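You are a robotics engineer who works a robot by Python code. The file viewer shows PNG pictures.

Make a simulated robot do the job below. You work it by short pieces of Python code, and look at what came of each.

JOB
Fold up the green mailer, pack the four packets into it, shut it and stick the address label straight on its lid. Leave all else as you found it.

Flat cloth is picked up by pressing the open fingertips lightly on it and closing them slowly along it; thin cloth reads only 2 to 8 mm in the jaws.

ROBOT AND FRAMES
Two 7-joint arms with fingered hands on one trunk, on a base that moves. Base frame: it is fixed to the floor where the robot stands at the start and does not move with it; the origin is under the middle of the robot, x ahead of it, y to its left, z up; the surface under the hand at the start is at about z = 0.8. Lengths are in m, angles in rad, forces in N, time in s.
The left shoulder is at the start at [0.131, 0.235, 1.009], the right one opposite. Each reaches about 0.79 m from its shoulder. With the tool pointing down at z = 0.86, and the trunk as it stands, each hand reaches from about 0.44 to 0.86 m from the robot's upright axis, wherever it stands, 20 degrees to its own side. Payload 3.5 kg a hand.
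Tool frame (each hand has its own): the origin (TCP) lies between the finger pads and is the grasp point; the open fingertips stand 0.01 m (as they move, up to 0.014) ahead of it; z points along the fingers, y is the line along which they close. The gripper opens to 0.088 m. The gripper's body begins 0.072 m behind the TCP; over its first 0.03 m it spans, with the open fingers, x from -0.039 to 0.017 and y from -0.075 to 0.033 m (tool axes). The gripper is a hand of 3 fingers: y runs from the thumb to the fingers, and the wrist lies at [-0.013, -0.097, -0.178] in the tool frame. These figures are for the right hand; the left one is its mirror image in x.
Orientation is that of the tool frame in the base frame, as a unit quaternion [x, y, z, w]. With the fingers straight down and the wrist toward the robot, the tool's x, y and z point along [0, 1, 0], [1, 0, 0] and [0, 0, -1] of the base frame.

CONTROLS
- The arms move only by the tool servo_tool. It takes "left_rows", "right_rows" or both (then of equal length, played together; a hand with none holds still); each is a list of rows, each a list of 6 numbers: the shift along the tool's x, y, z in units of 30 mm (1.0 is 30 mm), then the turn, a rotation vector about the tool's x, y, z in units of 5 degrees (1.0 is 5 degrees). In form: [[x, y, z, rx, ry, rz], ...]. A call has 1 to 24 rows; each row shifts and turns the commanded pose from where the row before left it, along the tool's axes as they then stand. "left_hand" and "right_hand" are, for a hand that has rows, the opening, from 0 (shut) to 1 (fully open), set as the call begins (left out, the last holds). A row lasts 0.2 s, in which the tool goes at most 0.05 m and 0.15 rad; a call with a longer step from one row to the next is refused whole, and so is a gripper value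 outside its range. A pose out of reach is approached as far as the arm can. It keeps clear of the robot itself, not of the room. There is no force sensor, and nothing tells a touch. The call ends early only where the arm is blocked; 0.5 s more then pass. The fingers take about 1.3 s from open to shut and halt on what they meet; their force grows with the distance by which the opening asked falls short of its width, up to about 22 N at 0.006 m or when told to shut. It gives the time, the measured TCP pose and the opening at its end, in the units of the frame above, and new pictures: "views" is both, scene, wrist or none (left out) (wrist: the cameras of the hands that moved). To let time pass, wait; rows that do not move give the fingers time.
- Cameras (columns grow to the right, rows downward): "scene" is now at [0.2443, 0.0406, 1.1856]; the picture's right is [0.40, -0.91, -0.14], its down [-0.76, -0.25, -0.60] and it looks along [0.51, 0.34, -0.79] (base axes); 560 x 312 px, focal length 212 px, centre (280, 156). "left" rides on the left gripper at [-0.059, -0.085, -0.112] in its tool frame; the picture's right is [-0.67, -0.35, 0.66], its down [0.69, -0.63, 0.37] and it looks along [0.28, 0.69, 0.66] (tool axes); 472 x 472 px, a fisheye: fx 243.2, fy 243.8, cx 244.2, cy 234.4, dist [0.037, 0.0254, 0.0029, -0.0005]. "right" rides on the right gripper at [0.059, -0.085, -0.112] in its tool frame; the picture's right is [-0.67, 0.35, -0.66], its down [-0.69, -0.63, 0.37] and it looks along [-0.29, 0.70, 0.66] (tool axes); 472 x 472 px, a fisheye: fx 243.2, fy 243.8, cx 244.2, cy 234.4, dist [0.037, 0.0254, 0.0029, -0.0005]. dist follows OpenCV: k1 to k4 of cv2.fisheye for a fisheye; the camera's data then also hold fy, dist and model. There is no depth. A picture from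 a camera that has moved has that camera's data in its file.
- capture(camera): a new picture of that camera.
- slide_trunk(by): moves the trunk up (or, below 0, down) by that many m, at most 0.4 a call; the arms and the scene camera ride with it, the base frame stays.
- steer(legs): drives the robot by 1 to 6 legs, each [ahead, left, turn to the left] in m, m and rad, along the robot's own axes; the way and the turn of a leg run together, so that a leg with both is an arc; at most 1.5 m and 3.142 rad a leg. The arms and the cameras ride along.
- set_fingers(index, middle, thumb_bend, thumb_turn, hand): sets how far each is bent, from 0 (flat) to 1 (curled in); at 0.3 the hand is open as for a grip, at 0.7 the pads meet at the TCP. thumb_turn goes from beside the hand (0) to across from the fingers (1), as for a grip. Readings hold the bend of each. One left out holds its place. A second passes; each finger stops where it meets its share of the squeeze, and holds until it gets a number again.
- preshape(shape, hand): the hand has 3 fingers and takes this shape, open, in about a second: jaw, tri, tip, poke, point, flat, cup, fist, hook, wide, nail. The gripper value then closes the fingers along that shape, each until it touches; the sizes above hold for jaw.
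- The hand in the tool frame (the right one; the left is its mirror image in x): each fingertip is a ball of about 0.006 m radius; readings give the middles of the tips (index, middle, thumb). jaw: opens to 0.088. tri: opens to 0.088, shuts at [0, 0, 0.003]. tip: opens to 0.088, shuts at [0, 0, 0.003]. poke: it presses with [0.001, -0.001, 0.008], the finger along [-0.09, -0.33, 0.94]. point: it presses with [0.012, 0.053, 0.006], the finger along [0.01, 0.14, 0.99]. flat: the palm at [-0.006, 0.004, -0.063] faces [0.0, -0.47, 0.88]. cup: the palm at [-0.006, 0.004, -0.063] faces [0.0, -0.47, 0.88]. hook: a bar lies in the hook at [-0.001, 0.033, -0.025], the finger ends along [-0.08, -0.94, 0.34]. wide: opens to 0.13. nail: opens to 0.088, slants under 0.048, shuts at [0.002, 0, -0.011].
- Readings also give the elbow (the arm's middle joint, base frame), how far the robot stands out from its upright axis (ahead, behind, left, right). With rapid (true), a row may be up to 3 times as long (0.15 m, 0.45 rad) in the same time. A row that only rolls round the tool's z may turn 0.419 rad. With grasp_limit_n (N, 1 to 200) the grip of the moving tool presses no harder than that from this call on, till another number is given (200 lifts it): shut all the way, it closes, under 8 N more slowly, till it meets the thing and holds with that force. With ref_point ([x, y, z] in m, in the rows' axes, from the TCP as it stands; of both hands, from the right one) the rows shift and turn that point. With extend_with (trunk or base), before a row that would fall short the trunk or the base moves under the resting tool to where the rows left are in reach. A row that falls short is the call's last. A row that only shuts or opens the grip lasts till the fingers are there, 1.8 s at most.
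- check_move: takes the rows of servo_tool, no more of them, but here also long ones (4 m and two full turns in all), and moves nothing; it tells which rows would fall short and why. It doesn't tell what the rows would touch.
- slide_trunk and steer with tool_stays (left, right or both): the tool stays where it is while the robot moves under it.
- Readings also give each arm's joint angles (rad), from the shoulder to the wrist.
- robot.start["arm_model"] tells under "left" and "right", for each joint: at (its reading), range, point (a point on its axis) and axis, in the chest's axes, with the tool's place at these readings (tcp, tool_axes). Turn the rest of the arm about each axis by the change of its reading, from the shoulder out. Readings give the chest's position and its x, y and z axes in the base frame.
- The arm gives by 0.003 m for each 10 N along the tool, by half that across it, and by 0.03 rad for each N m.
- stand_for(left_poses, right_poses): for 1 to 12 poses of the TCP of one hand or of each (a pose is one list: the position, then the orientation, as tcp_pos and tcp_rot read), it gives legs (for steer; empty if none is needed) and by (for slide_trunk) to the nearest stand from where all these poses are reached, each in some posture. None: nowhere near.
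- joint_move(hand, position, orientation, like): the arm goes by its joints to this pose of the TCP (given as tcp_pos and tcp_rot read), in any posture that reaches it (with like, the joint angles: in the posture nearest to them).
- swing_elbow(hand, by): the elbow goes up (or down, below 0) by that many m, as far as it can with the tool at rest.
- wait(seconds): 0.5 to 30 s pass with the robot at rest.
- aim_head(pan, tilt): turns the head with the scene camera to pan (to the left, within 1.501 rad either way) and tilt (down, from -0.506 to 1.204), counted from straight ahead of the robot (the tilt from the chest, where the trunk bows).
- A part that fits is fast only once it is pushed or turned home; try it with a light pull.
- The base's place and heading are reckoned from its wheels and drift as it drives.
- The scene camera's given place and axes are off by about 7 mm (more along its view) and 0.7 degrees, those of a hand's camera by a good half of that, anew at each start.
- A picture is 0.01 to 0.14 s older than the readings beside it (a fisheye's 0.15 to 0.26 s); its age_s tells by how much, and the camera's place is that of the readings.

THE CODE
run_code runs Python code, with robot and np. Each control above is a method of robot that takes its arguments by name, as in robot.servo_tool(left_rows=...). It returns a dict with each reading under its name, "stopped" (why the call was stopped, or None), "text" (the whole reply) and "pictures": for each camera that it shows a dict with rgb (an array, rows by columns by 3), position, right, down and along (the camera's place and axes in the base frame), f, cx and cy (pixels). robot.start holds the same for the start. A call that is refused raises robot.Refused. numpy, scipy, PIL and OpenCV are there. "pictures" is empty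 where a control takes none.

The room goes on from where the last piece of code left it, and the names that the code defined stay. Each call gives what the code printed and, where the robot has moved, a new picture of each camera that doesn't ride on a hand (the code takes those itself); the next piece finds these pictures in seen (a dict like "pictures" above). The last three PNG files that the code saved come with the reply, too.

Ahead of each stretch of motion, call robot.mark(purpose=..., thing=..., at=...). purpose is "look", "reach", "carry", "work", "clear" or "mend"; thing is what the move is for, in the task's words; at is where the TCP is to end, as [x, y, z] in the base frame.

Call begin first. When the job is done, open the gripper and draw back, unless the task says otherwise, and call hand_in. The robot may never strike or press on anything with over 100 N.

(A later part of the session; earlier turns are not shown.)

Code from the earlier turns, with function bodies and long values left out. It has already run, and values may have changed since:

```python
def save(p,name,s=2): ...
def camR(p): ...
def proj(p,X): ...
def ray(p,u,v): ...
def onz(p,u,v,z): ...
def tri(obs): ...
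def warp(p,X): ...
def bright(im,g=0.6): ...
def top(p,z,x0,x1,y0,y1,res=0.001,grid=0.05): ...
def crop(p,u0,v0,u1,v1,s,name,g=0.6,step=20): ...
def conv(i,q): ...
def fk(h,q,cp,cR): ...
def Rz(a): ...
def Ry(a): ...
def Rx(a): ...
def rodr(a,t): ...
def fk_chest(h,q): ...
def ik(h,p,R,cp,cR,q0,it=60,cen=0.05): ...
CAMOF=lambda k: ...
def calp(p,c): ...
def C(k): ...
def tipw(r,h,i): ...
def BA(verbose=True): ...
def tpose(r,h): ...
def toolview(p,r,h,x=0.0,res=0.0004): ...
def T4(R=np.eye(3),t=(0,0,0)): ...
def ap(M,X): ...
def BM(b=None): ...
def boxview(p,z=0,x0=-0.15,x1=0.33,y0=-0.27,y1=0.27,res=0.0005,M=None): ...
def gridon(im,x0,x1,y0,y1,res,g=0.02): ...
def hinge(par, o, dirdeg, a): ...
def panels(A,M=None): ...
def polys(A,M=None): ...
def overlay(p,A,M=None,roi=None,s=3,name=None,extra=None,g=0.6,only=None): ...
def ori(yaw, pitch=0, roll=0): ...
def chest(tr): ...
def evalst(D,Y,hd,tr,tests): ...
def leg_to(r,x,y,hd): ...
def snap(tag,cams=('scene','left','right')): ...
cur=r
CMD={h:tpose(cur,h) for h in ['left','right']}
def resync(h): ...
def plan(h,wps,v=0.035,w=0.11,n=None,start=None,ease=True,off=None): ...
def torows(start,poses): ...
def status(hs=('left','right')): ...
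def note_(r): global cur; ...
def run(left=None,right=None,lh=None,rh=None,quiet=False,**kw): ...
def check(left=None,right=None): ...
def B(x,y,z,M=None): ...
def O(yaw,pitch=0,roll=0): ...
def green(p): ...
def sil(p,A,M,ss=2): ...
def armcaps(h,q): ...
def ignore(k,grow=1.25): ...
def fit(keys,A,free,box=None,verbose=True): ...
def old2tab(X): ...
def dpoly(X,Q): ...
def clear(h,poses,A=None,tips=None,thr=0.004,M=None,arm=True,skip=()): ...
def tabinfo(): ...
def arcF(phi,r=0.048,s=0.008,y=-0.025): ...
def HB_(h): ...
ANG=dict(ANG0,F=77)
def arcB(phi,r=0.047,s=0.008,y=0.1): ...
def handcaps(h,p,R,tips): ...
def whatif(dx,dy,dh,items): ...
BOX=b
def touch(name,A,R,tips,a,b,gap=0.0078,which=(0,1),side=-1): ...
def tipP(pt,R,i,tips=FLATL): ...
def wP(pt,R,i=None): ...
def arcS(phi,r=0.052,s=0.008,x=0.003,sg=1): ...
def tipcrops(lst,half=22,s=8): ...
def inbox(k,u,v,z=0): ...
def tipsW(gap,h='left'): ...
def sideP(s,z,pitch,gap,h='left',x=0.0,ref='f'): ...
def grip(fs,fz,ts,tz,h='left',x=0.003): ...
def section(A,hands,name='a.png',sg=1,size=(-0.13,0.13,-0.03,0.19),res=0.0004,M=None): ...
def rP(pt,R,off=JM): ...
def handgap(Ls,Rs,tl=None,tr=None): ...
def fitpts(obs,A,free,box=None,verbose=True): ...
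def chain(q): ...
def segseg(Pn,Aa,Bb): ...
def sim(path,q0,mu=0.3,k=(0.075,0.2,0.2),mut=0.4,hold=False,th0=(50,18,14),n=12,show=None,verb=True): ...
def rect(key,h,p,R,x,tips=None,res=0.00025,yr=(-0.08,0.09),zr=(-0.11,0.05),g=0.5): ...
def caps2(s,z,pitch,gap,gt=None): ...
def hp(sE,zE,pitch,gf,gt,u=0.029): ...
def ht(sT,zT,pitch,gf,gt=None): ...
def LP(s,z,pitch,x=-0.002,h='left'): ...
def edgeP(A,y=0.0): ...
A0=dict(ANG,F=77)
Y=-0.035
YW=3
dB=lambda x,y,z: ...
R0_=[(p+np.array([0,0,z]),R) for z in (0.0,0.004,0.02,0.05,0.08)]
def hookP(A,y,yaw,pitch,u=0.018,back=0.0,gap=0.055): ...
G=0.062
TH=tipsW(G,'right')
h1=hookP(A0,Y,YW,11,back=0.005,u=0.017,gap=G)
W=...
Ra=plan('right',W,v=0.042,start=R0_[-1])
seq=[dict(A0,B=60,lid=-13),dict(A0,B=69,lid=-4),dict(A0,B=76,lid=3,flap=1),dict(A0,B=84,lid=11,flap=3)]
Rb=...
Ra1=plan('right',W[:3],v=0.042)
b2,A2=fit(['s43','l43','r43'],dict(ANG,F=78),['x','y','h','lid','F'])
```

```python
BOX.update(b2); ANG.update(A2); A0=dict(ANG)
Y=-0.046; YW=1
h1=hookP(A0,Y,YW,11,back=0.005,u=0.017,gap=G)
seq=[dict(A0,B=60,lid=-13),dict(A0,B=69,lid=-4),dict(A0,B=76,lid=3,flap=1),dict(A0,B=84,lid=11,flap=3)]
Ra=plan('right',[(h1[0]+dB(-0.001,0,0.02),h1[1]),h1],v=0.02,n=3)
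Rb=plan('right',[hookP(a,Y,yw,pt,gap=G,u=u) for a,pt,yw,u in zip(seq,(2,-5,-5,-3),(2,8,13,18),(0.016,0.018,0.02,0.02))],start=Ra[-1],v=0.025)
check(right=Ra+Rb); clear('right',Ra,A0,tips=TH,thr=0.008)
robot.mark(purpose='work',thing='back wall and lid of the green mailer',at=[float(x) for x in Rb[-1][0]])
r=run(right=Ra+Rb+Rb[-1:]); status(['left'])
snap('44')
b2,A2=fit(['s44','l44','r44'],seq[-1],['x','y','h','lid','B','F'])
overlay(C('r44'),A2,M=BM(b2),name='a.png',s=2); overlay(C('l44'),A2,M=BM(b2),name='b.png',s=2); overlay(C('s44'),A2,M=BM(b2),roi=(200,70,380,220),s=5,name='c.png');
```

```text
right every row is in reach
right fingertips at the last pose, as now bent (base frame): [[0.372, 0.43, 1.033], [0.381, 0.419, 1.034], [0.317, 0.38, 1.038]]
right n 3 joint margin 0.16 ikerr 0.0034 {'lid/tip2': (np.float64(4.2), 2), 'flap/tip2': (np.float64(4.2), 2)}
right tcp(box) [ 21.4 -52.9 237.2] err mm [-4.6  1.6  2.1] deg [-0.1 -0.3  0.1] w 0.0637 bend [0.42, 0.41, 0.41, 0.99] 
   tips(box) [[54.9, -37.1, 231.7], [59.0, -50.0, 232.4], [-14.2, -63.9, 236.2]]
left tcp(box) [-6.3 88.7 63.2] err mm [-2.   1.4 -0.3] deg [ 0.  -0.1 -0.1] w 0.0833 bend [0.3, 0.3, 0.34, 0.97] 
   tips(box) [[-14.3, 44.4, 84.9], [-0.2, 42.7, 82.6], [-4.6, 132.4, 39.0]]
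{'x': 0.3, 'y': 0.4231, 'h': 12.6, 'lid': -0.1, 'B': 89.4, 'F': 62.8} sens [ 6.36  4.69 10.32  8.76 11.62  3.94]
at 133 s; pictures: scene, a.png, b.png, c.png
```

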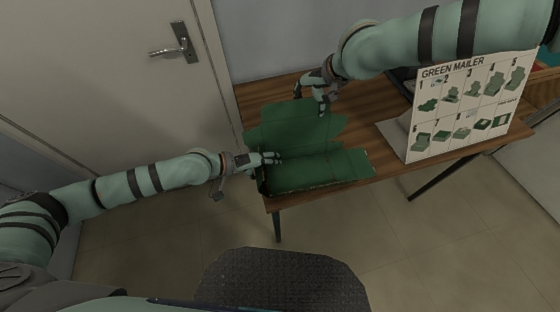

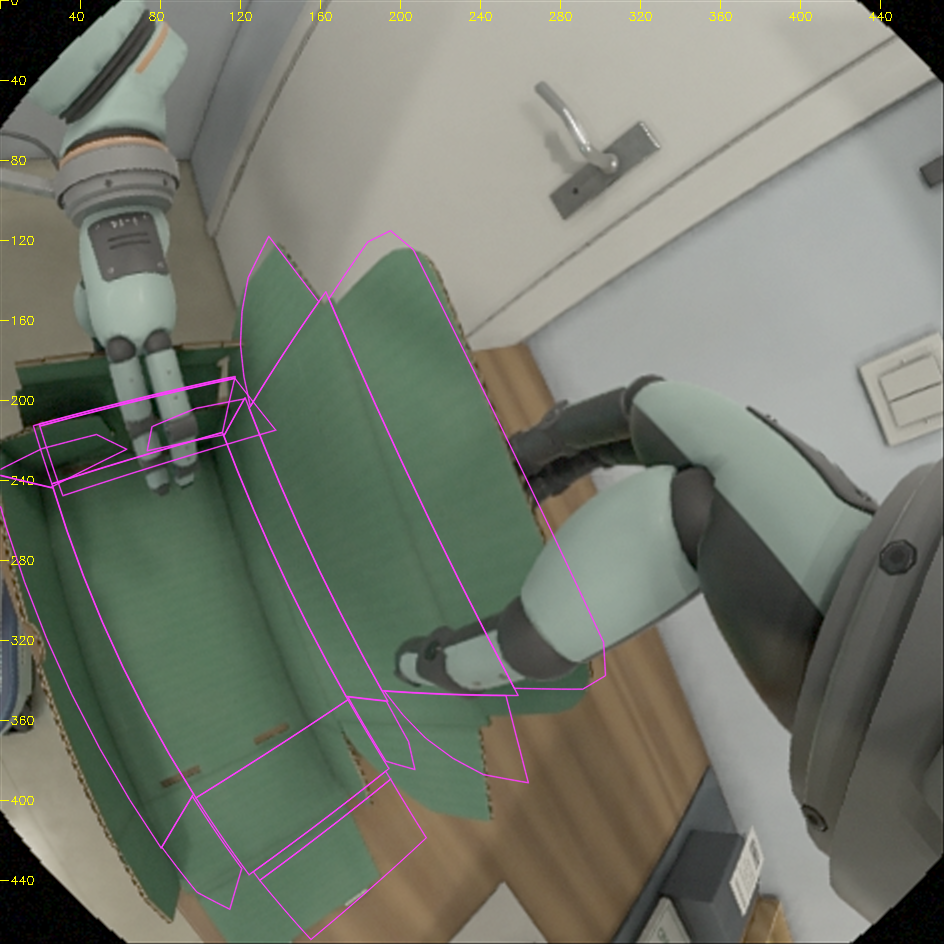

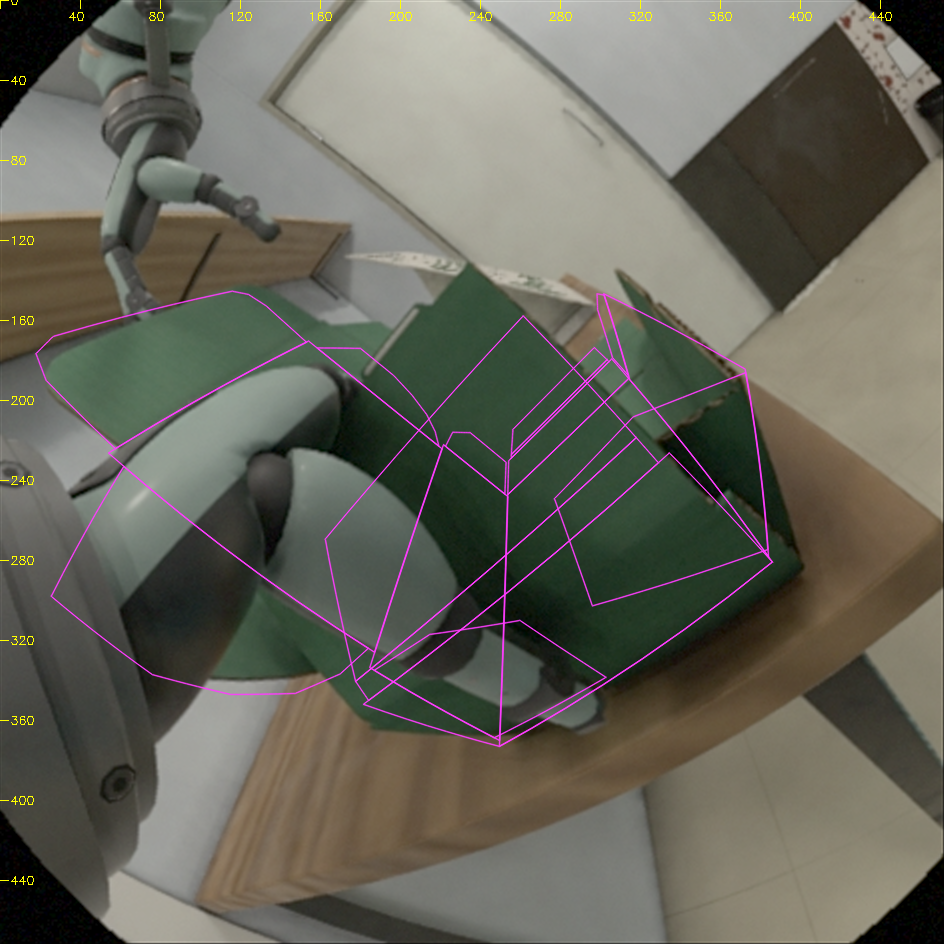

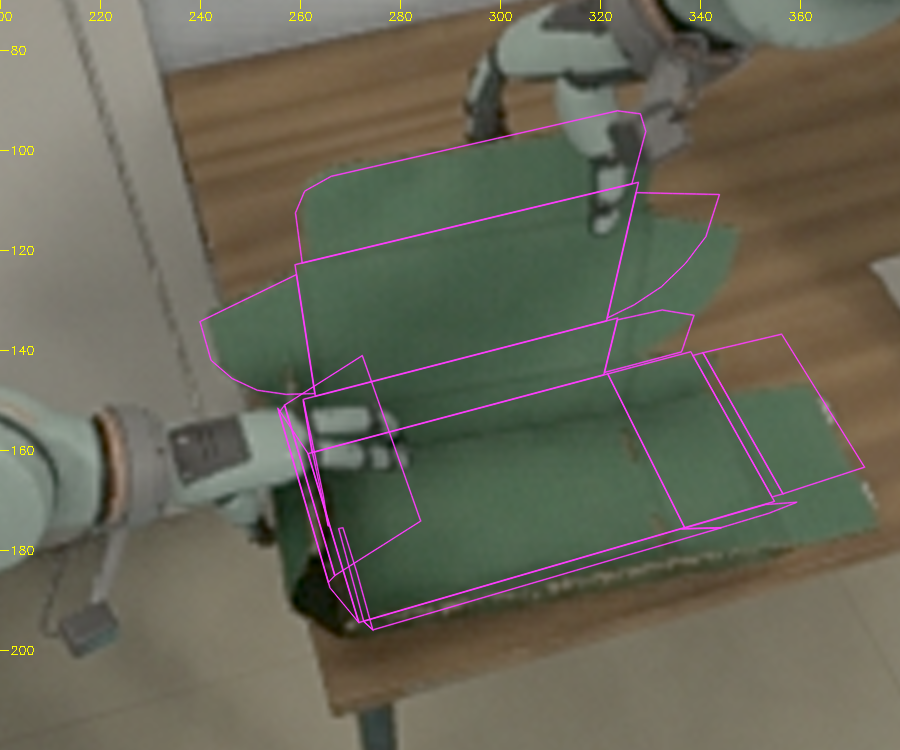

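```python
obs=[('r44','base',(-0.034,-0.1043),(90.5,387.5)),('r44','base',(0.034,-0.1043),(135.5,367.5)),('r44','base',(-0.034,0.1043),(35,234.5)),
 ('r44','iL',(0.062,0.059),(7.5,181)),('l44','iL',(0.062,0.059),(233.5,131.5)),('l44','oL',(0.065,0.0645),(364.5,245)),('l44','oL',(0.065,-0.0645),(186,363.5)),
 ('l44','base',(-0.0645,0.111,-0.001),(401.5,283)),('l44','F',(0.064,-0.108),(371,192.5)),('r44','wL',(0.057,-0.098),(135,119)),('r44','wR',(0.057,0.098),(245,410))]
b_,A_=fitpts(obs,dict(seq[-1],oL=60,iL=15,F=75),['x','y','h','F','oL','iL','B','lid'],box=dict(BOX,h=6,x=0.28,y=0.43))
b2,A2=fit(['s44','l44','r44'],A_,['x','y','h','lid','B','F','flap','oL','iL'],box=b_)
BOX.update(b2); ANG.update(A2); status(); tabinfo()
overlay(C('r44'),ANG,name='a.png',s=2); overlay(C('l44'),ANG,name='b.png',s=2); section(ANG,[('left',*tpose(cur,'left'),cur['left_fingertips'])],name='c.png');
```

```text
{'x': 0.2805, 'y': 0.4251, 'h': 7.0, 'F': 75.2, 'oL': 67.6, 'iL': -6.8, 'B': 80.3, 'lid': 12.2} res [1.7 2.8 6.2 1.4 5.8 2.  0.6 3.8 0.6 0.8 1. ]
{'x': 0.2807, 'y': 0.4241, 'h': 6.4, 'lid': -12.7, 'B': 94.4, 'F': 75.5, 'flap': 4.4, 'oL': 65.9, 'iL': -2.2} sens [ 8.35  5.5  14.76  9.14 12.24  5.13  2.91  4.07  2.47]
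left tcp(box) [ -0.6 103.5  63.2] err mm [-2.3  0.9 -0.3] deg [ 0.  -0.1 -0.1] w 0.0833 bend [0.3, 0.3, 0.34, 0.97] 
   tips(box) [[2.5, 58.6, 84.9], [16.6, 60.4, 82.6], [-9.6, 146.3, 39.0]]
right tcp(box) [ 60.8 -27.  237.2] err mm [-4.9  0.4  2.1] deg [ 0.  -0.3  0.1] w 0.0637 bend [0.42, 0.41, 0.41, 0.99] 
   tips(box) [[89.4, -3.6, 231.7], [96.5, -15.1, 232.4], [28.9, -46.4, 236.2]]
FL [ 37. -18.]; FR [  15. -239.]; ftopL [-27. -15.]; ftopR [ -48. -230.]; lidL0 [229. -48.]; lidL1 [349. -60.]; wing [315.   1.]; rflap [   7. -373.]; rout [  10. -304.]; c [  90. -135.];
at 133 s; pictures: a.png, b.png, c.png
```

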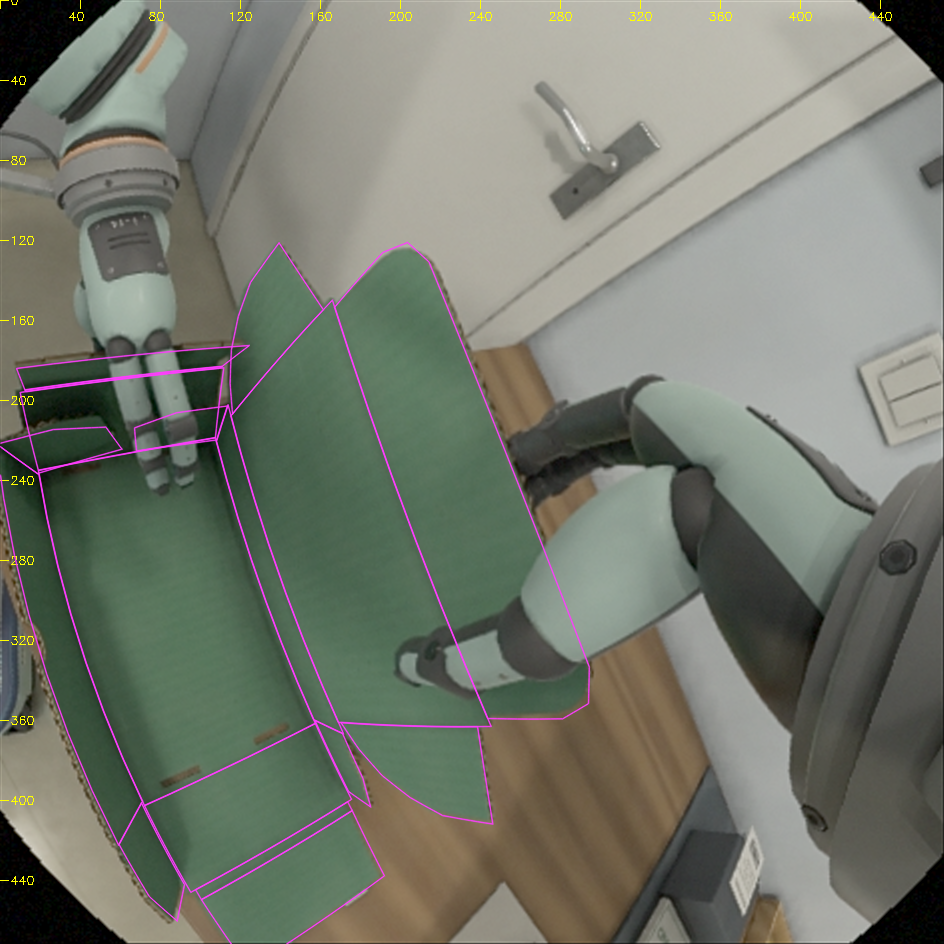

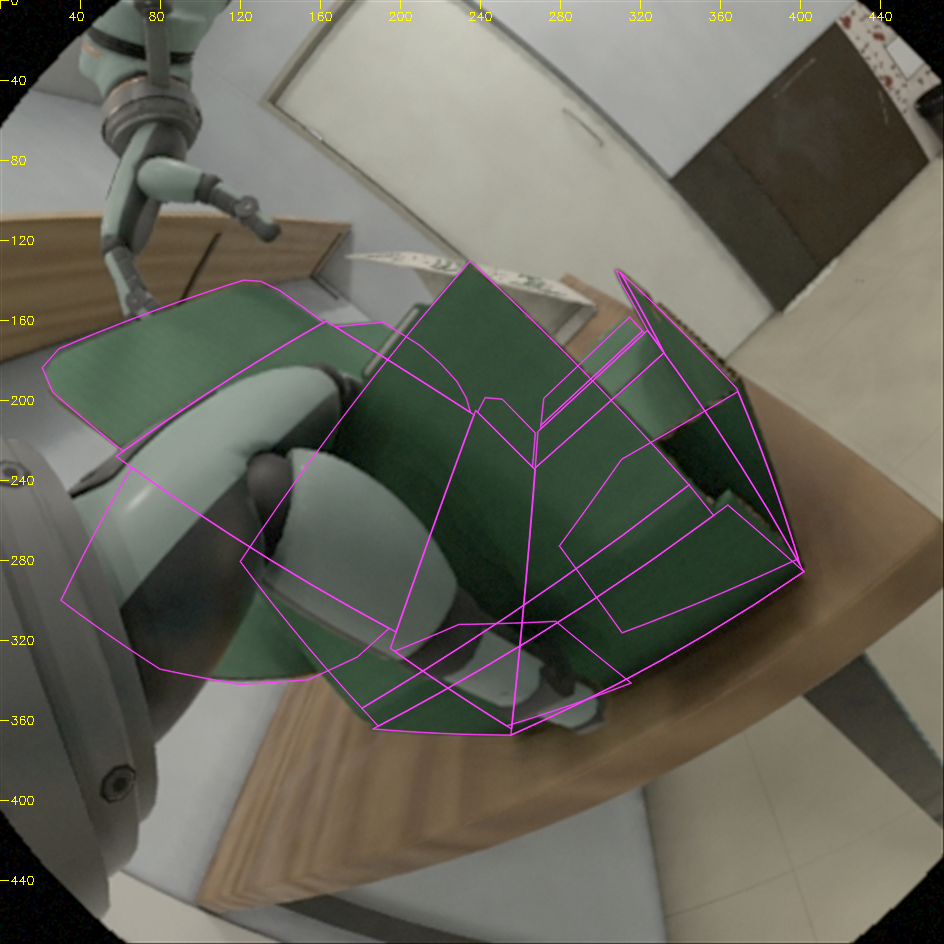

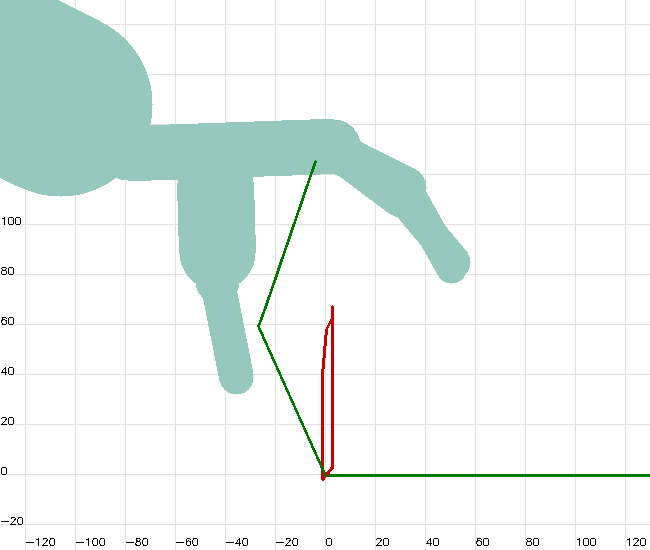

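```python
crop(C('r44'),60,300,260,450,6,'a.png',g=0.6)
crop(C('r44'),0,140,180,280,6,'b.png',g=0.5)
overlay(C('s44'),ANG,roi=(230,80,390,210),s=7,name='c.png');
```

```text
at 133 s; pictures: a.png, b.png, c.png
```

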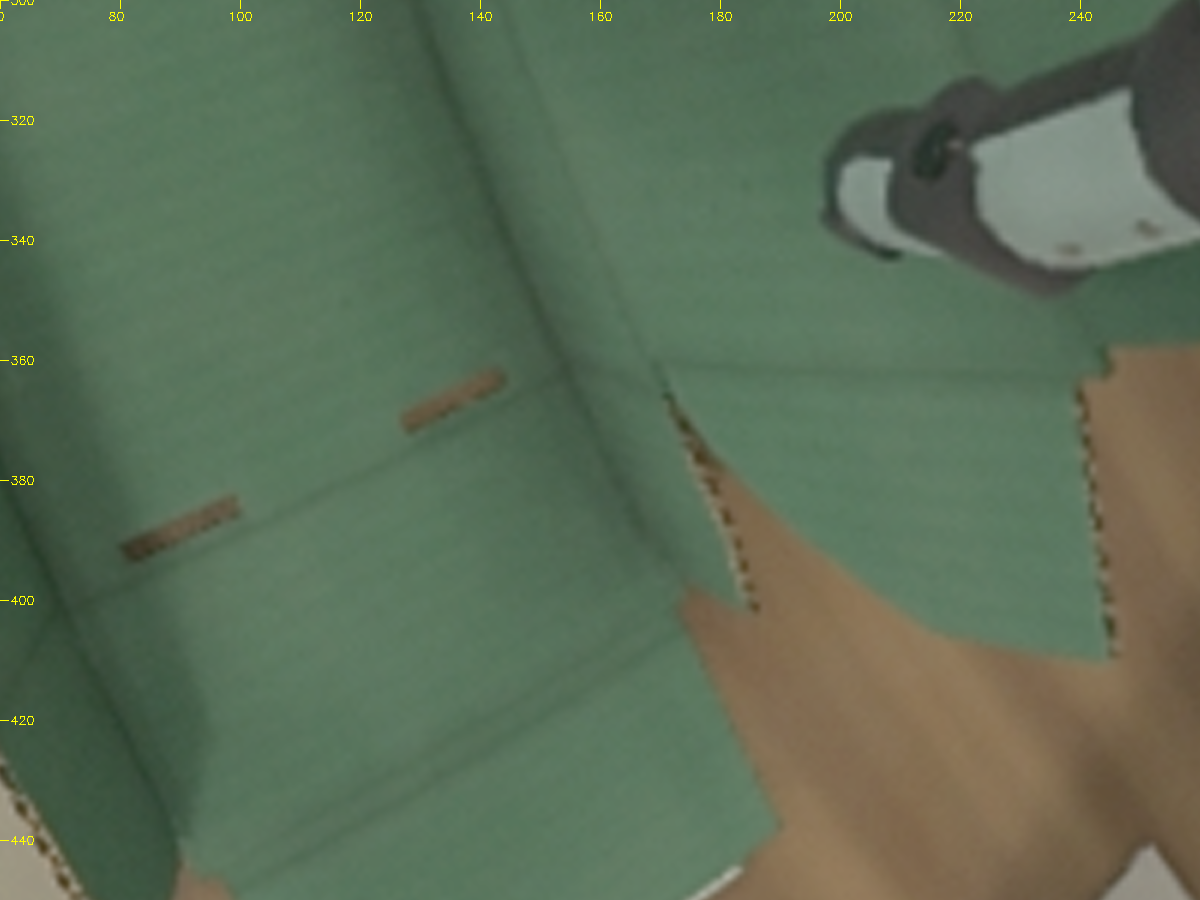

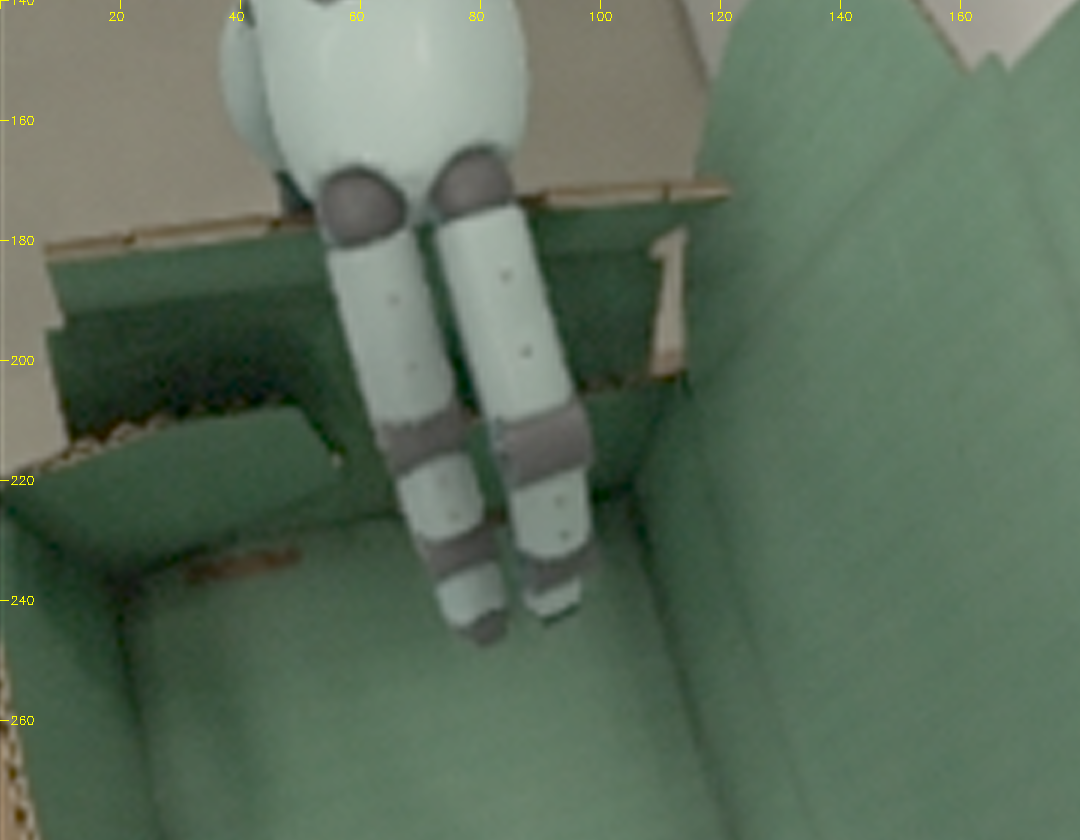

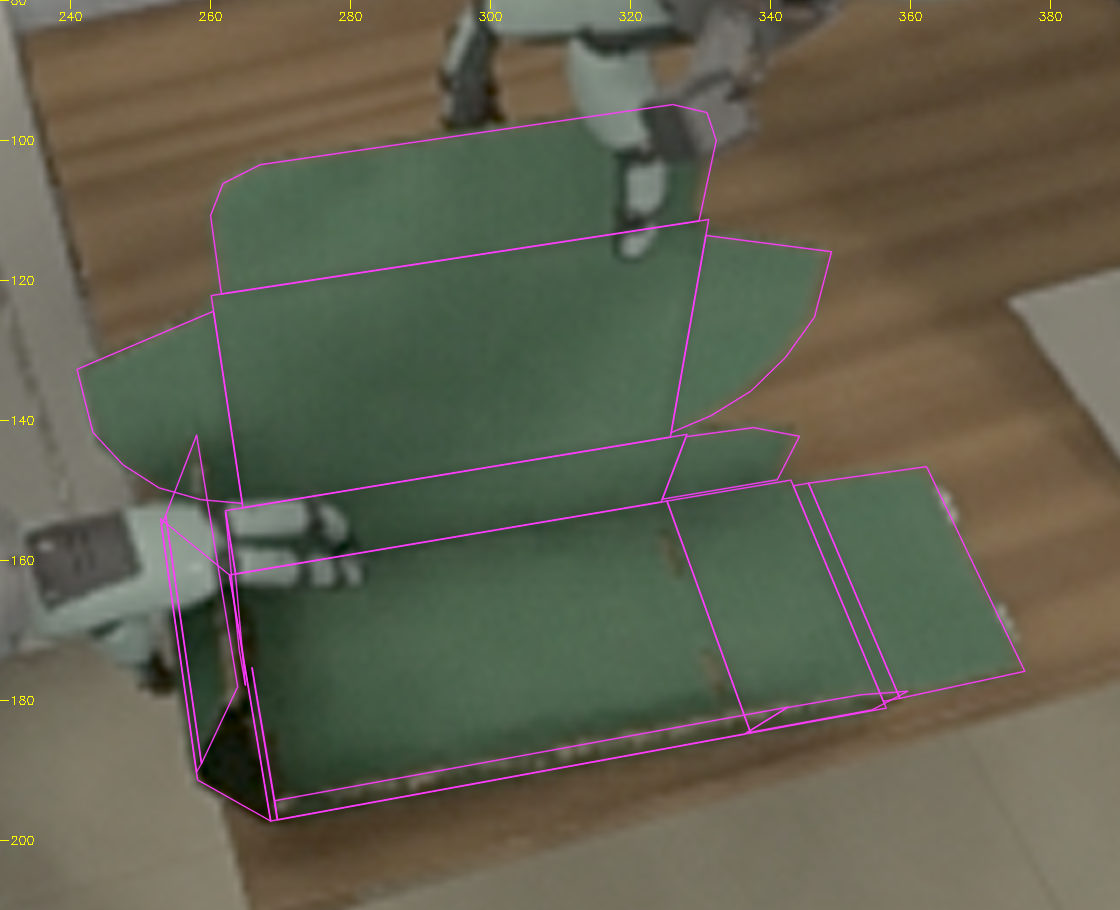

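```python
qh=np.array([0,0,*np.radians([64,24,19])])
pC=[ht(-0.036,0.047,30,0.088),ht(-0.028,0.045,42,0.097),ht(-0.016,0.042,47,0.10),ht(-0.009,0.036,45,0.10),ht(-0.009,0.029,36,0.10),ht(-0.010,0.024,27,0.096),ht(-0.010,0.016,22,0.090),ht(-0.010,0.010,17,0.080),ht(-0.009,0.008,12,0.06),ht(-0.009,0.008,7,0.04),ht(-0.009,0.009,1,0.012)]
for mu,k2,hold in ((0.08,0.2,True),(0.3,0.3,True),(0.6,0.2,True),(0.15,0.2,False)):
    print('mu',mu,hold); sim(pC,qh,mu=mu,k=(0.075,k2,k2),hold=hold,show={0.3:'a.png',0.08:'b.png'}.get(mu),stop=0.6)
```

```text
mu 0.08 True
[ 7. 73. 30. 88. 88.] xb 0.0 zb -0.0 o 62 abs 104 edge [-16. 126.] {'tip2': (0.2, 0.77)}
[14. 81. 42. 97. 97.] xb 0.0 zb -0.0 o 67 abs 107 edge [ -8. 127.] {'tip2': (0.5, 0.68)}
[ 24.  82.  47. 100. 100.] xb 0.0 zb -0.0 o 79 abs 118 edge [ 18. 126.] {'tip2': (1.0, 1.0)}
[ 33.  74.  45. 100. 100.] xb 0.0 zb -0.1 o 87 abs 132 edge [ 41. 118.] {'fin': (2.4, 0.56), 'tip2': (2.3, 1.0)}
[ 38.  60.  36. 100. 100.] xb 0.0 zb -0.1 o 87 abs 151 edge [ 55. 101.] {'fin': (2.0, 0.59), 'tip2': (1.2, 1.0)}
[39. 47. 27. 96. 96.] xb 0.0 zb -0.1 o 88 abs 169 edge [64. 83.] {'tbase': (2.1, 1.0), 'fin': (2.8, 0.64)}
[38. 36. 22. 90. 90.] xb 0.0 zb -0.1 o 93 abs 190 edge [71. 59.] {'tbase': (1.2, 1.0), 'fin': (2.4, 0.8)}
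[34. 25. 17. 80. 80.] xb 0.0 zb -0.0 o 94 abs 206 edge [67. 41.] {'tbase': (1.2, 1.0), 'fin': (2.4, 0.85)}
[26. 18. 12. 60. 60.] xb 0.0 zb -0.0 o 92 abs 225 edge [54. 24.] {'tbase': (1.1, 0.64), 'fin': (2.8, 0.93)}
[17. 15.  7. 40. 40.] xb -0.0 zb -0.0 o 90 abs 243 edge [36. 12.] {'tbase': (1.0, 0.63), 'fin': (2.8, 1.0)}
[ 3. 12.  1. 12. 12.] xb -0.0 zb -0.0 o 86 abs 264 edge [9. 4.] {'tbase': (1.0, 0.68), 'fin': (3.3, 1.0)}
mu 0.3 True
[ 7. 73. 30. 88. 88.] xb 0.0 zb -0.0 o 62 abs 104 edge [-16. 126.] {'tip2': (0.2, 0.77)}
[14. 81. 42. 97. 97.] xb 0.0 zb -0.0 o 67 abs 107 edge [ -8. 127.] {'tip2': (0.5, 0.68)}
[ 24.  82.  47. 100. 100.] xb 0.0 zb -0.0 o 79 abs 118 edge [ 18. 126.] {'tip2': (1.0, 1.0)}
[ 33.  74.  45. 100. 100.] xb 0.0 zb -0.2 o 85 abs 125 edge [ 31. 123.] {'fin': (6.7, 0.4), 'tip2': (6.7, 1.0)}
[ 38.  60.  36. 100. 100.] xb 0.1 zb -0.2 o 83 abs 144 edge [ 45. 108.] {'fin': (6.1, 0.42), 'tip2': (7.4, 1.0)}
[39. 47. 27. 96. 96.] xb 0.1 zb -0.3 o 87 abs 165 edge [61. 87.] {'tbase': (10.4, 1.0), 'fin': (7.2, 0.57)}
[38. 36. 22. 90. 90.] xb 0.1 zb -0.1 o 93 abs 189 edge [71. 60.] {'tbase': (3.0, 1.0), 'fin': (4.7, 0.79)}
[34. 25. 17. 80. 80.] xb 0.0 zb -0.1 o 94 abs 206 edge [67. 42.] {'tbase': (2.5, 1.0), 'fin': (4.3, 0.83)}
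[26. 18. 12. 60. 60.] xb 0.0 zb -0.0 o 92 abs 224 edge [54. 25.] {'tbase': (2.6, 0.64), 'fin': (4.8, 0.91)}
[17. 15.  7. 40. 40.] xb 0.0 zb -0.0 o 90 abs 242 edge [36. 13.] {'tbase': (2.5, 0.63), 'fin': (5.2, 1.0)}
[ 3. 12.  1. 12. 12.] xb -0.0 zb 0.0 o 86 abs 264 edge [9. 4.] {'tbase': (1.2, 0.68), 'fin': (4.9, 1.0)}
mu 0.6 True
[ 7. 73. 30. 88. 88.] xb 0.0 zb -0.0 o 62 abs 104 edge [-16. 126.] {'tip2': (0.2, 0.77)}
[14. 81. 42. 97. 97.] xb 0.0 zb -0.0 o 67 abs 107 edge [ -8. 127.] {'tip2': (0.5, 0.68)}
[ 24.  82.  47. 100. 100.] xb 0.0 zb -0.0 o 79 abs 118 edge [ 18. 126.] {'tip2': (1.0, 1.0)}
[ 33.  74.  45. 100. 100.] xb 0.0 zb -0.2 o 84 abs 125 edge [ 31. 123.] {'fin': (6.2, 0.4), 'tip2': (7.1, 1.0)}
[ 38.  60.  36. 100. 100.] xb 0.1 zb -0.2 o 83 abs 144 edge [ 45. 108.] {'fin': (5.2, 0.42), 'tip2': (7.7, 1.0)}
[39. 47. 27. 96. 96.] xb 0.1 zb -1.0 o 85 abs 157 edge [56. 95.] {'tbase': (32.8, 1.0), 'fin': (15.4, 0.44)}
[38. 36. 22. 90. 90.] xb 0.1 zb -0.0 o 93 abs 148 edge [ 61. 104.] {'tbase': (0.0, 1.0), 'palm': (1.2, 1.0)}
[34. 25. 17. 80. 80.] xb 0.1 zb -0.1 o 94 abs 161 edge [69. 91.] {'tbase': (0.2, 0.77), 'palm': (2.0, 1.0)}
[26. 18. 12. 60. 60.] xb 0.1 zb -0.1 o 93 abs 173 edge [70. 78.] {'tbase': (0.3, 0.64), 'palm': (2.8, 1.0)}
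[17. 15.  7. 40. 40.] xb 0.1 zb -0.1 o 90 abs 181 edge [68. 69.] {'tbase': (1.0, 0.63), 'palm': (3.4, 1.0)}
[ 3. 12.  1. 12. 12.] xb 0.1 zb -0.1 o 85 abs 190 edge [62. 59.] {'tbase': (2.0, 0.69), 'palm': (4.3, 1.0)}
mu 0.15 False
[ 7. 73. 30. 88. 88.] xb 0.1 zb -0.0 o 62 abs 104 edge [-16. 126.] {'tip2': (0.2, 0.77)}
[14. 81. 42. 97. 97.] xb 5.6 zb -0.0 o 62 abs 103 edge [-12. 126.] {'tip2': (0.3, 0.74)}
[ 24.  82.  47. 100. 100.] xb 15.1 zb -0.0 o 62 abs 101 edge [ -4. 126.] {'tip2': (0.3, 0.65)}
[ 33.  74.  45. 100. 100.] xb 18.0 zb -0.1 o 64 abs 107 edge [  7. 125.] {'tip2': (0.1, 0.46), 'palm': (1.4, 0.95)}
[ 38.  60.  36. 100. 100.] xb 18.1 zb -0.2 o 65 abs 127 edge [ 28. 116.] {'tip2': (1.7, 0.27), 'palm': (1.2, 1.0), 'fin': (2.6, 0.14)}
[39. 47. 27. 96. 96.] xb 25.1 zb -0.7 o 60 abs 137 edge [ 40. 105.] {'tip2': (2.9, 0.21), 'tbase': (12.5, 1.0), 'fin': (9.9, 0.17)}
[38. 36. 22. 90. 90.] xb 44.7 zb -0.2 o 41 abs 137 edge [41. 93.] {'tip2': (2.0, 0.35), 'tbase': (2.1, 1.0), 'palm': (1.4, 1.0), 'fin': (3.6, 0.14)}
[34. 25. 17. 80. 80.] xb 51.3 zb -0.2 o 31 abs 139 edge [41. 82.] {'tip2': (4.5, 0.22), 'palm': (2.4, 1.0), 'fin': (3.7, 0.14)}
[26. 18. 12. 60. 60.] xb 58.3 zb -0.2 o 19 abs 131 edge [35. 75.] {'tip2': (2.9, 0.5), 'palm': (4.1, 1.0), 'fin': (0.5, 0.13)}
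[17. 15.  7. 40. 40.] xb 65.0 zb -0.1 o 11 abs 95 edge [ 2. 80.] {'tip2': (0.4, 0.77), 'tbase': (0.9, 0.0), 'palm': (1.9, 0.6)}
[ 3. 12.  1. 12. 12.] xb 69.2 zb -0.2 o 2 abs 87 edge [-5. 70.] {'tip2': (1.1, 1.0), 'tbase': (1.0, 0.5), 'fin': (3.2, 1.0)}
at 133 s; pictures: b.png, a.png
```

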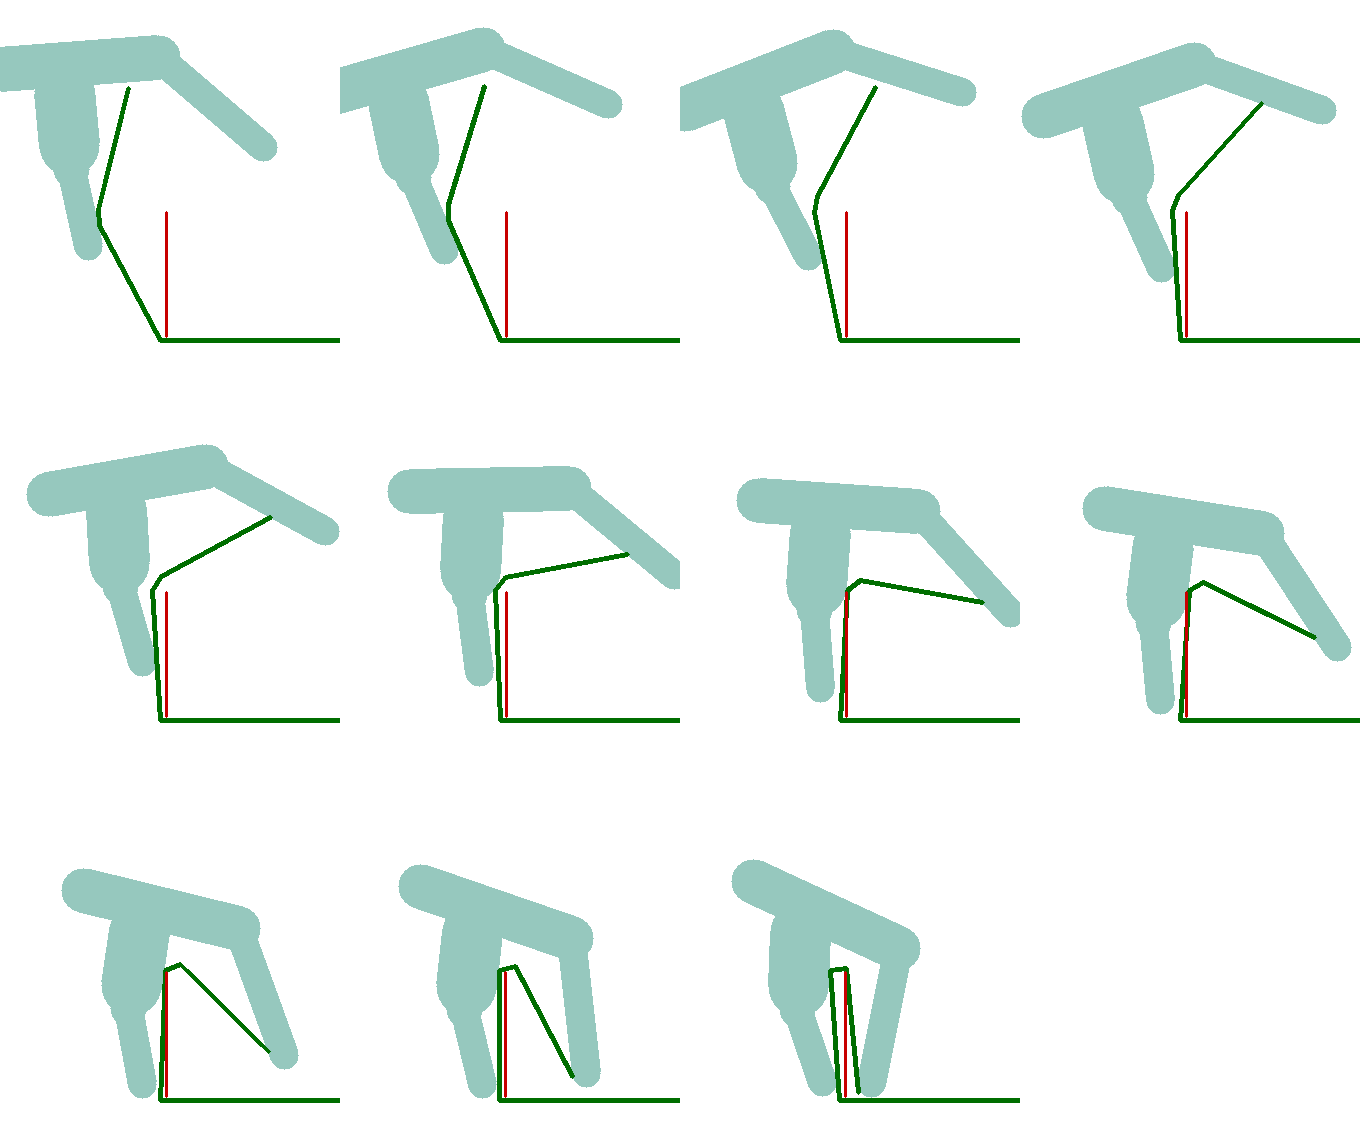

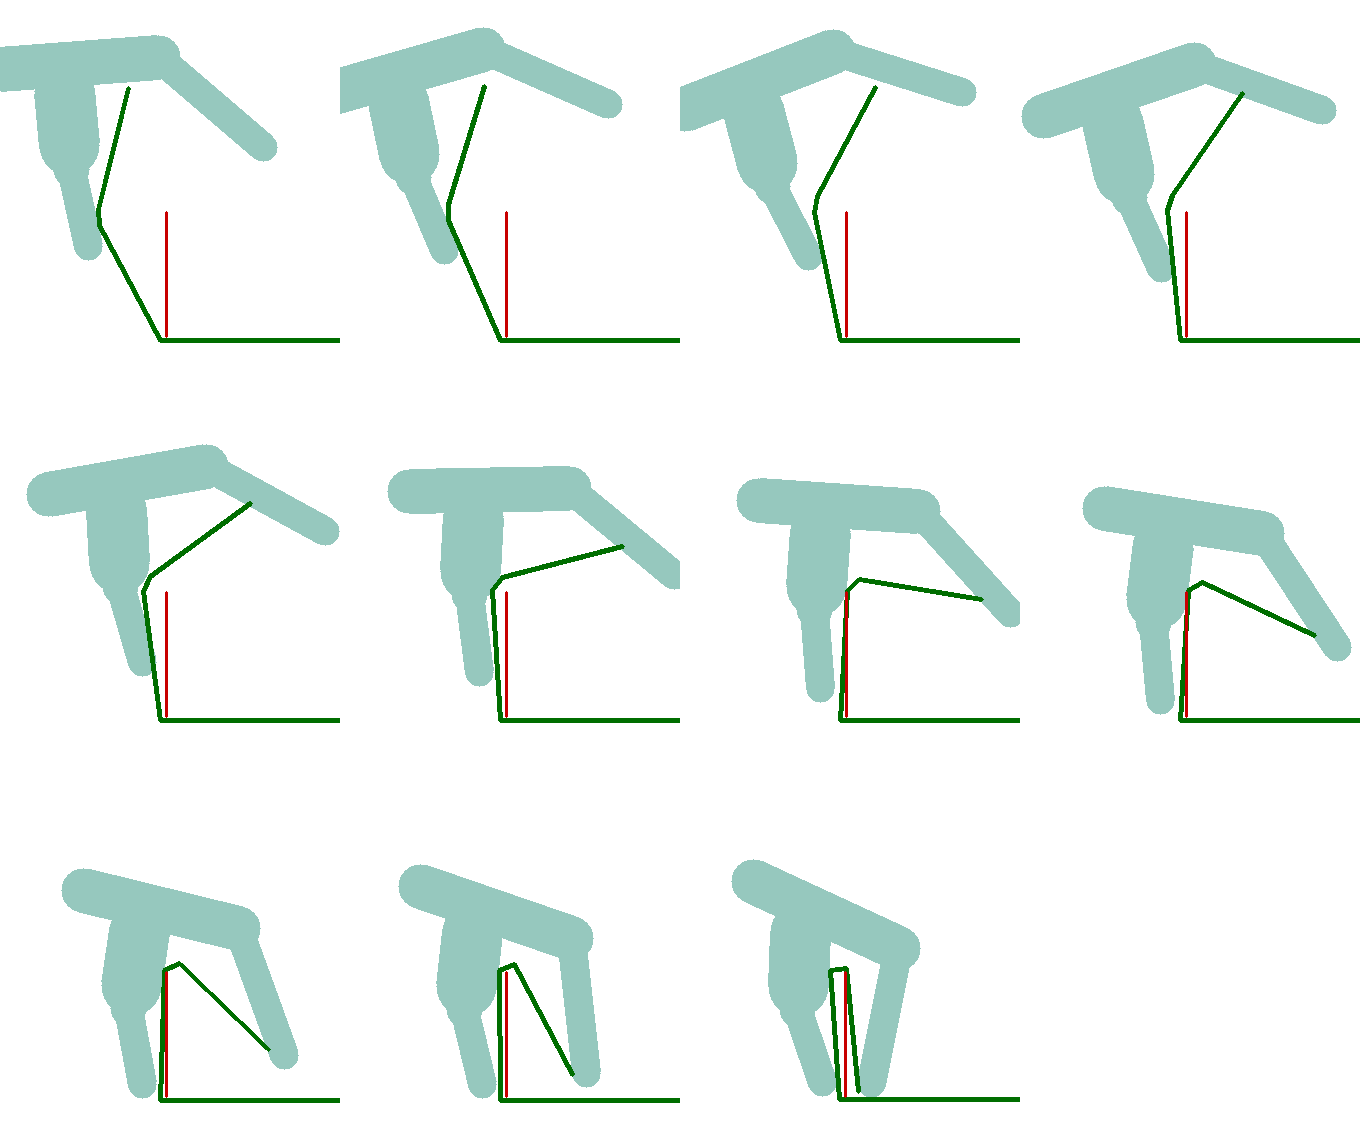

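```python
g=0.092
pD=[ht(-0.036,0.047,30,0.088),ht(-0.03,0.052,42,g),ht(-0.016,0.050,50,g),ht(-0.008,0.047,50,g),ht(-0.008,0.042,42,g),ht(-0.009,0.039,33,g),ht(-0.010,0.032,26,g),ht(-0.011,0.020,22,g),ht(-0.011,0.010,18,0.082),ht(-0.009,0.008,12,0.06),ht(-0.009,0.008,7,0.04),ht(-0.009,0.009,-2,0.012)]
for mu,k2,f0 in ((0.08,0.2,(18,14)),(0.3,0.3,(18,14)),(0.6,0.2,(14,10)),(0.3,0.2,(24,18))):
    print('mu',mu,f0); sim(pD,np.array([0,0,*np.radians([64,f0[0]+5,f0[1]+5])]),mu=mu,k=(0.075,k2,k2),hold=True,show='a.png' if k2==0.3 else None,stop=0.6,th0=(50,)+f0)
```

```text
mu 0.08 (18, 14)
[ 7. 73. 30. 88. 88.] xb 0.0 zb -0.0 o 62 abs 104 edge [-17. 126.] {'tip2': (0.2, 0.77)}
[ 9. 87. 42. 92. 92.] xb 0.0 zb -0.0 o 67 abs 107 edge [ -7. 127.] {'tip2': (0.5, 1.0)}
[18. 90. 50. 92. 92.] xb 0.0 zb -0.0 o 80 abs 119 edge [ 21. 126.] {'tip2': (0.9, 1.0)}
[26. 87. 50. 92. 92.] xb 0.0 zb -0.0 o 89 abs 127 edge [ 39. 122.] {'tip2': (1.3, 1.0)}
[31. 77. 42. 92. 92.] xb 0.0 zb -0.1 o 89 abs 135 edge [ 45. 116.] {'fin': (3.2, 0.64), 'tip2': (2.6, 1.0)}
[35. 67. 33. 92. 92.] xb 0.0 zb -0.1 o 87 abs 148 edge [ 53. 105.] {'fin': (2.5, 0.61), 'tip2': (1.6, 1.0)}
[37. 55. 26. 92. 92.] xb 0.0 zb -0.1 o 85 abs 159 edge [56. 93.] {'fin': (2.8, 0.54), 'tip2': (2.3, 1.0)}
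[38. 39. 22. 92. 92.] xb 0.0 zb -0.1 o 92 abs 185 edge [70. 65.] {'tbase': (1.5, 1.0), 'fin': (2.6, 0.76)}
[34. 26. 18. 82. 82.] xb 0.0 zb -0.0 o 93 abs 204 edge [67. 43.] {'tbase': (0.8, 0.78), 'fin': (2.3, 0.84)}
[26. 18. 12. 60. 60.] xb 0.0 zb -0.0 o 92 abs 225 edge [54. 24.] {'tbase': (1.2, 0.64), 'fin': (2.8, 0.93)}
[17. 15.  7. 40. 40.] xb -0.0 zb -0.0 o 90 abs 243 edge [36. 12.] {'tbase': (1.0, 0.63), 'fin': (2.8, 1.0)}
[ 4. 11. -2. 12. 12.] xb -0.0 zb -0.0 o 88 abs 268 edge [9. 3.] {'tbase': (1.0, 0.67), 'fin': (3.3, 1.0)}
mu 0.3 (18, 14)
[ 7. 73. 30. 88. 88.] xb 0.0 zb -0.0 o 62 abs 104 edge [-17. 126.] {'tip2': (0.2, 0.77)}
[ 9. 87. 42. 92. 92.] xb 0.0 zb 0.0 o 67 abs 107 edge [ -7. 127.] {'tip2': (0.5, 1.0)}
[18. 90. 50. 92. 92.] xb 0.0 zb -0.0 o 80 abs 119 edge [ 21. 126.] {'tip2': (0.9, 1.0)}
[26. 87. 50. 92. 92.] xb 0.0 zb -0.0 o 89 abs 127 edge [ 39. 122.] {'tip2': (1.3, 1.0)}
[31. 77. 42. 92. 92.] xb 0.0 zb -0.1 o 89 abs 134 edge [ 45. 117.] {'fin': (3.8, 0.64), 'tip2': (2.3, 1.0)}
[35. 67. 33. 92. 92.] xb 0.0 zb -0.1 o 88 abs 149 edge [ 55. 104.] {'fin': (2.5, 0.64), 'tip2': (0.0, 1.0)}
[37. 55. 26. 92. 92.] xb 0.0 zb -0.1 o 87 abs 164 edge [61. 89.] {'fin': (2.9, 0.64)}
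[38. 39. 22. 92. 92.] xb 0.0 zb -0.1 o 92 abs 183 edge [70. 67.] {'tbase': (4.5, 1.0), 'fin': (5.4, 0.74)}
[34. 26. 18. 82. 82.] xb -0.0 zb -0.1 o 93 abs 204 edge [67. 44.] {'tbase': (1.9, 1.0), 'fin': (4.1, 0.82)}
[26. 18. 12. 60. 60.] xb -0.0 zb -0.0 o 92 abs 224 edge [54. 25.] {'tbase': (2.6, 0.64), 'fin': (4.8, 0.91)}
[17. 15.  7. 40. 40.] xb -0.1 zb -0.0 o 90 abs 242 edge [36. 13.] {'tbase': (2.5, 0.63), 'fin': (5.2, 1.0)}
[ 4. 11. -2. 12. 12.] xb -0.1 zb -0.0 o 88 abs 267 edge [9. 3.] {'tbase': (1.2, 0.67), 'fin': (4.9, 1.0)}
mu 0.6 (14, 10)
[ 7. 73. 30. 88. 88.] xb 0.0 zb -0.0 o 62 abs 96 edge [-26. 127.] {'tip2': (0.2, 0.77)}
[ 9. 87. 42. 92. 92.] xb 0.0 zb 0.0 o 67 abs 99 edge [-16. 129.] {'tip2': (0.5, 1.0)}
[18. 90. 50. 92. 92.] xb 0.0 zb -0.0 o 80 abs 111 edge [ 13. 130.] {'tip2': (0.9, 1.0)}
[26. 87. 50. 92. 92.] xb 0.0 zb -0.0 o 89 abs 119 edge [ 32. 127.] {'tip2': (1.2, 1.0)}
[31. 77. 42. 92. 92.] xb 0.0 zb -0.2 o 88 abs 132 edge [ 42. 118.] {'fin': (4.8, 0.58), 'tip2': (3.8, 1.0)}
[35. 67. 33. 92. 92.] xb 0.0 zb -0.1 o 87 abs 147 edge [ 53. 106.] {'fin': (2.7, 0.6), 'tip2': (1.9, 1.0)}
[37. 55. 26. 92. 92.] xb 0.0 zb -0.1 o 86 abs 163 edge [60. 90.] {'fin': (1.7, 0.61)}
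[38. 39. 22. 92. 92.] xb 0.0 zb -0.6 o 90 abs 179 edge [67. 71.] {'tbase': (20.4, 1.0), 'fin': (8.6, 0.67)}
[34. 26. 18. 82. 82.] xb 0.0 zb -0.1 o 93 abs 203 edge [66. 45.] {'tbase': (3.5, 1.0), 'fin': (3.8, 0.81)}
[26. 18. 12. 60. 60.] xb 0.0 zb -0.1 o 92 abs 224 edge [54. 26.] {'tbase': (3.6, 1.0), 'fin': (4.0, 0.91)}
[17. 15.  7. 40. 40.] xb 0.0 zb 0.0 o 89 abs 241 edge [36. 14.] {'tbase': (3.7, 1.0), 'fin': (5.0, 1.0)}
[ 4. 11. -2. 12. 12.] xb -0.0 zb 0.0 o 88 abs 268 edge [9. 4.] {'tbase': (1.1, 0.67), 'fin': (3.2, 1.0)}
mu 0.3 (24, 18)
[ 7. 73. 30. 88. 88.] xb 0.0 zb -0.0 o 62 abs 114 edge [ -5. 122.] {'tip2': (0.2, 0.77)}
[ 9. 87. 42. 92. 92.] xb 0.0 zb 0.0 o 67 abs 117 edge [  4. 123.] {'tip2': (0.5, 1.0)}
[18. 90. 50. 92. 92.] xb 0.0 zb -0.0 o 80 abs 129 edge [ 31. 120.] {'tip2': (0.9, 1.0)}
[26. 87. 50. 92. 92.] xb 0.0 zb -0.0 o 89 abs 137 edge [ 48. 114.] {'tip2': (1.3, 1.0)}
[31. 77. 42. 92. 92.] xb 0.0 zb -0.0 o 89 abs 138 edge [ 48. 114.] {'fin': (1.2, 0.7), 'tip2': (1.2, 1.0)}
[35. 67. 33. 92. 92.] xb 0.0 zb -0.0 o 88 abs 150 edge [ 56. 103.] {'fin': (1.3, 0.65), 'tip2': (0.5, 1.0)}
[37. 55. 26. 92. 92.] xb 0.0 zb -0.1 o 86 abs 162 edge [59. 90.] {'fin': (1.7, 0.59), 'tip2': (0.5, 1.0)}
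[38. 39. 22. 92. 92.] xb 0.0 zb -0.1 o 92 abs 184 edge [70. 66.] {'tbase': (3.0, 1.0), 'fin': (3.3, 0.76)}
[34. 26. 18. 82. 82.] xb 0.0 zb -0.1 o 93 abs 204 edge [67. 44.] {'tbase': (1.1, 1.0), 'fin': (2.5, 0.83)}
[26. 18. 12. 60. 60.] xb 0.0 zb -0.0 o 92 abs 224 edge [54. 25.] {'tbase': (2.0, 0.64), 'fin': (3.2, 0.92)}
[17. 15.  7. 40. 40.] xb -0.0 zb -0.0 o 90 abs 242 edge [36. 12.] {'tbase': (1.7, 0.63), 'fin': (3.4, 1.0)}
[ 4. 11. -2. 12. 12.] xb -0.0 zb -0.0 o 88 abs 268 edge [9. 3.] {'tbase': (1.0, 0.67), 'fin': (3.2, 1.0)}
at 133 s; pictures: a.png
```

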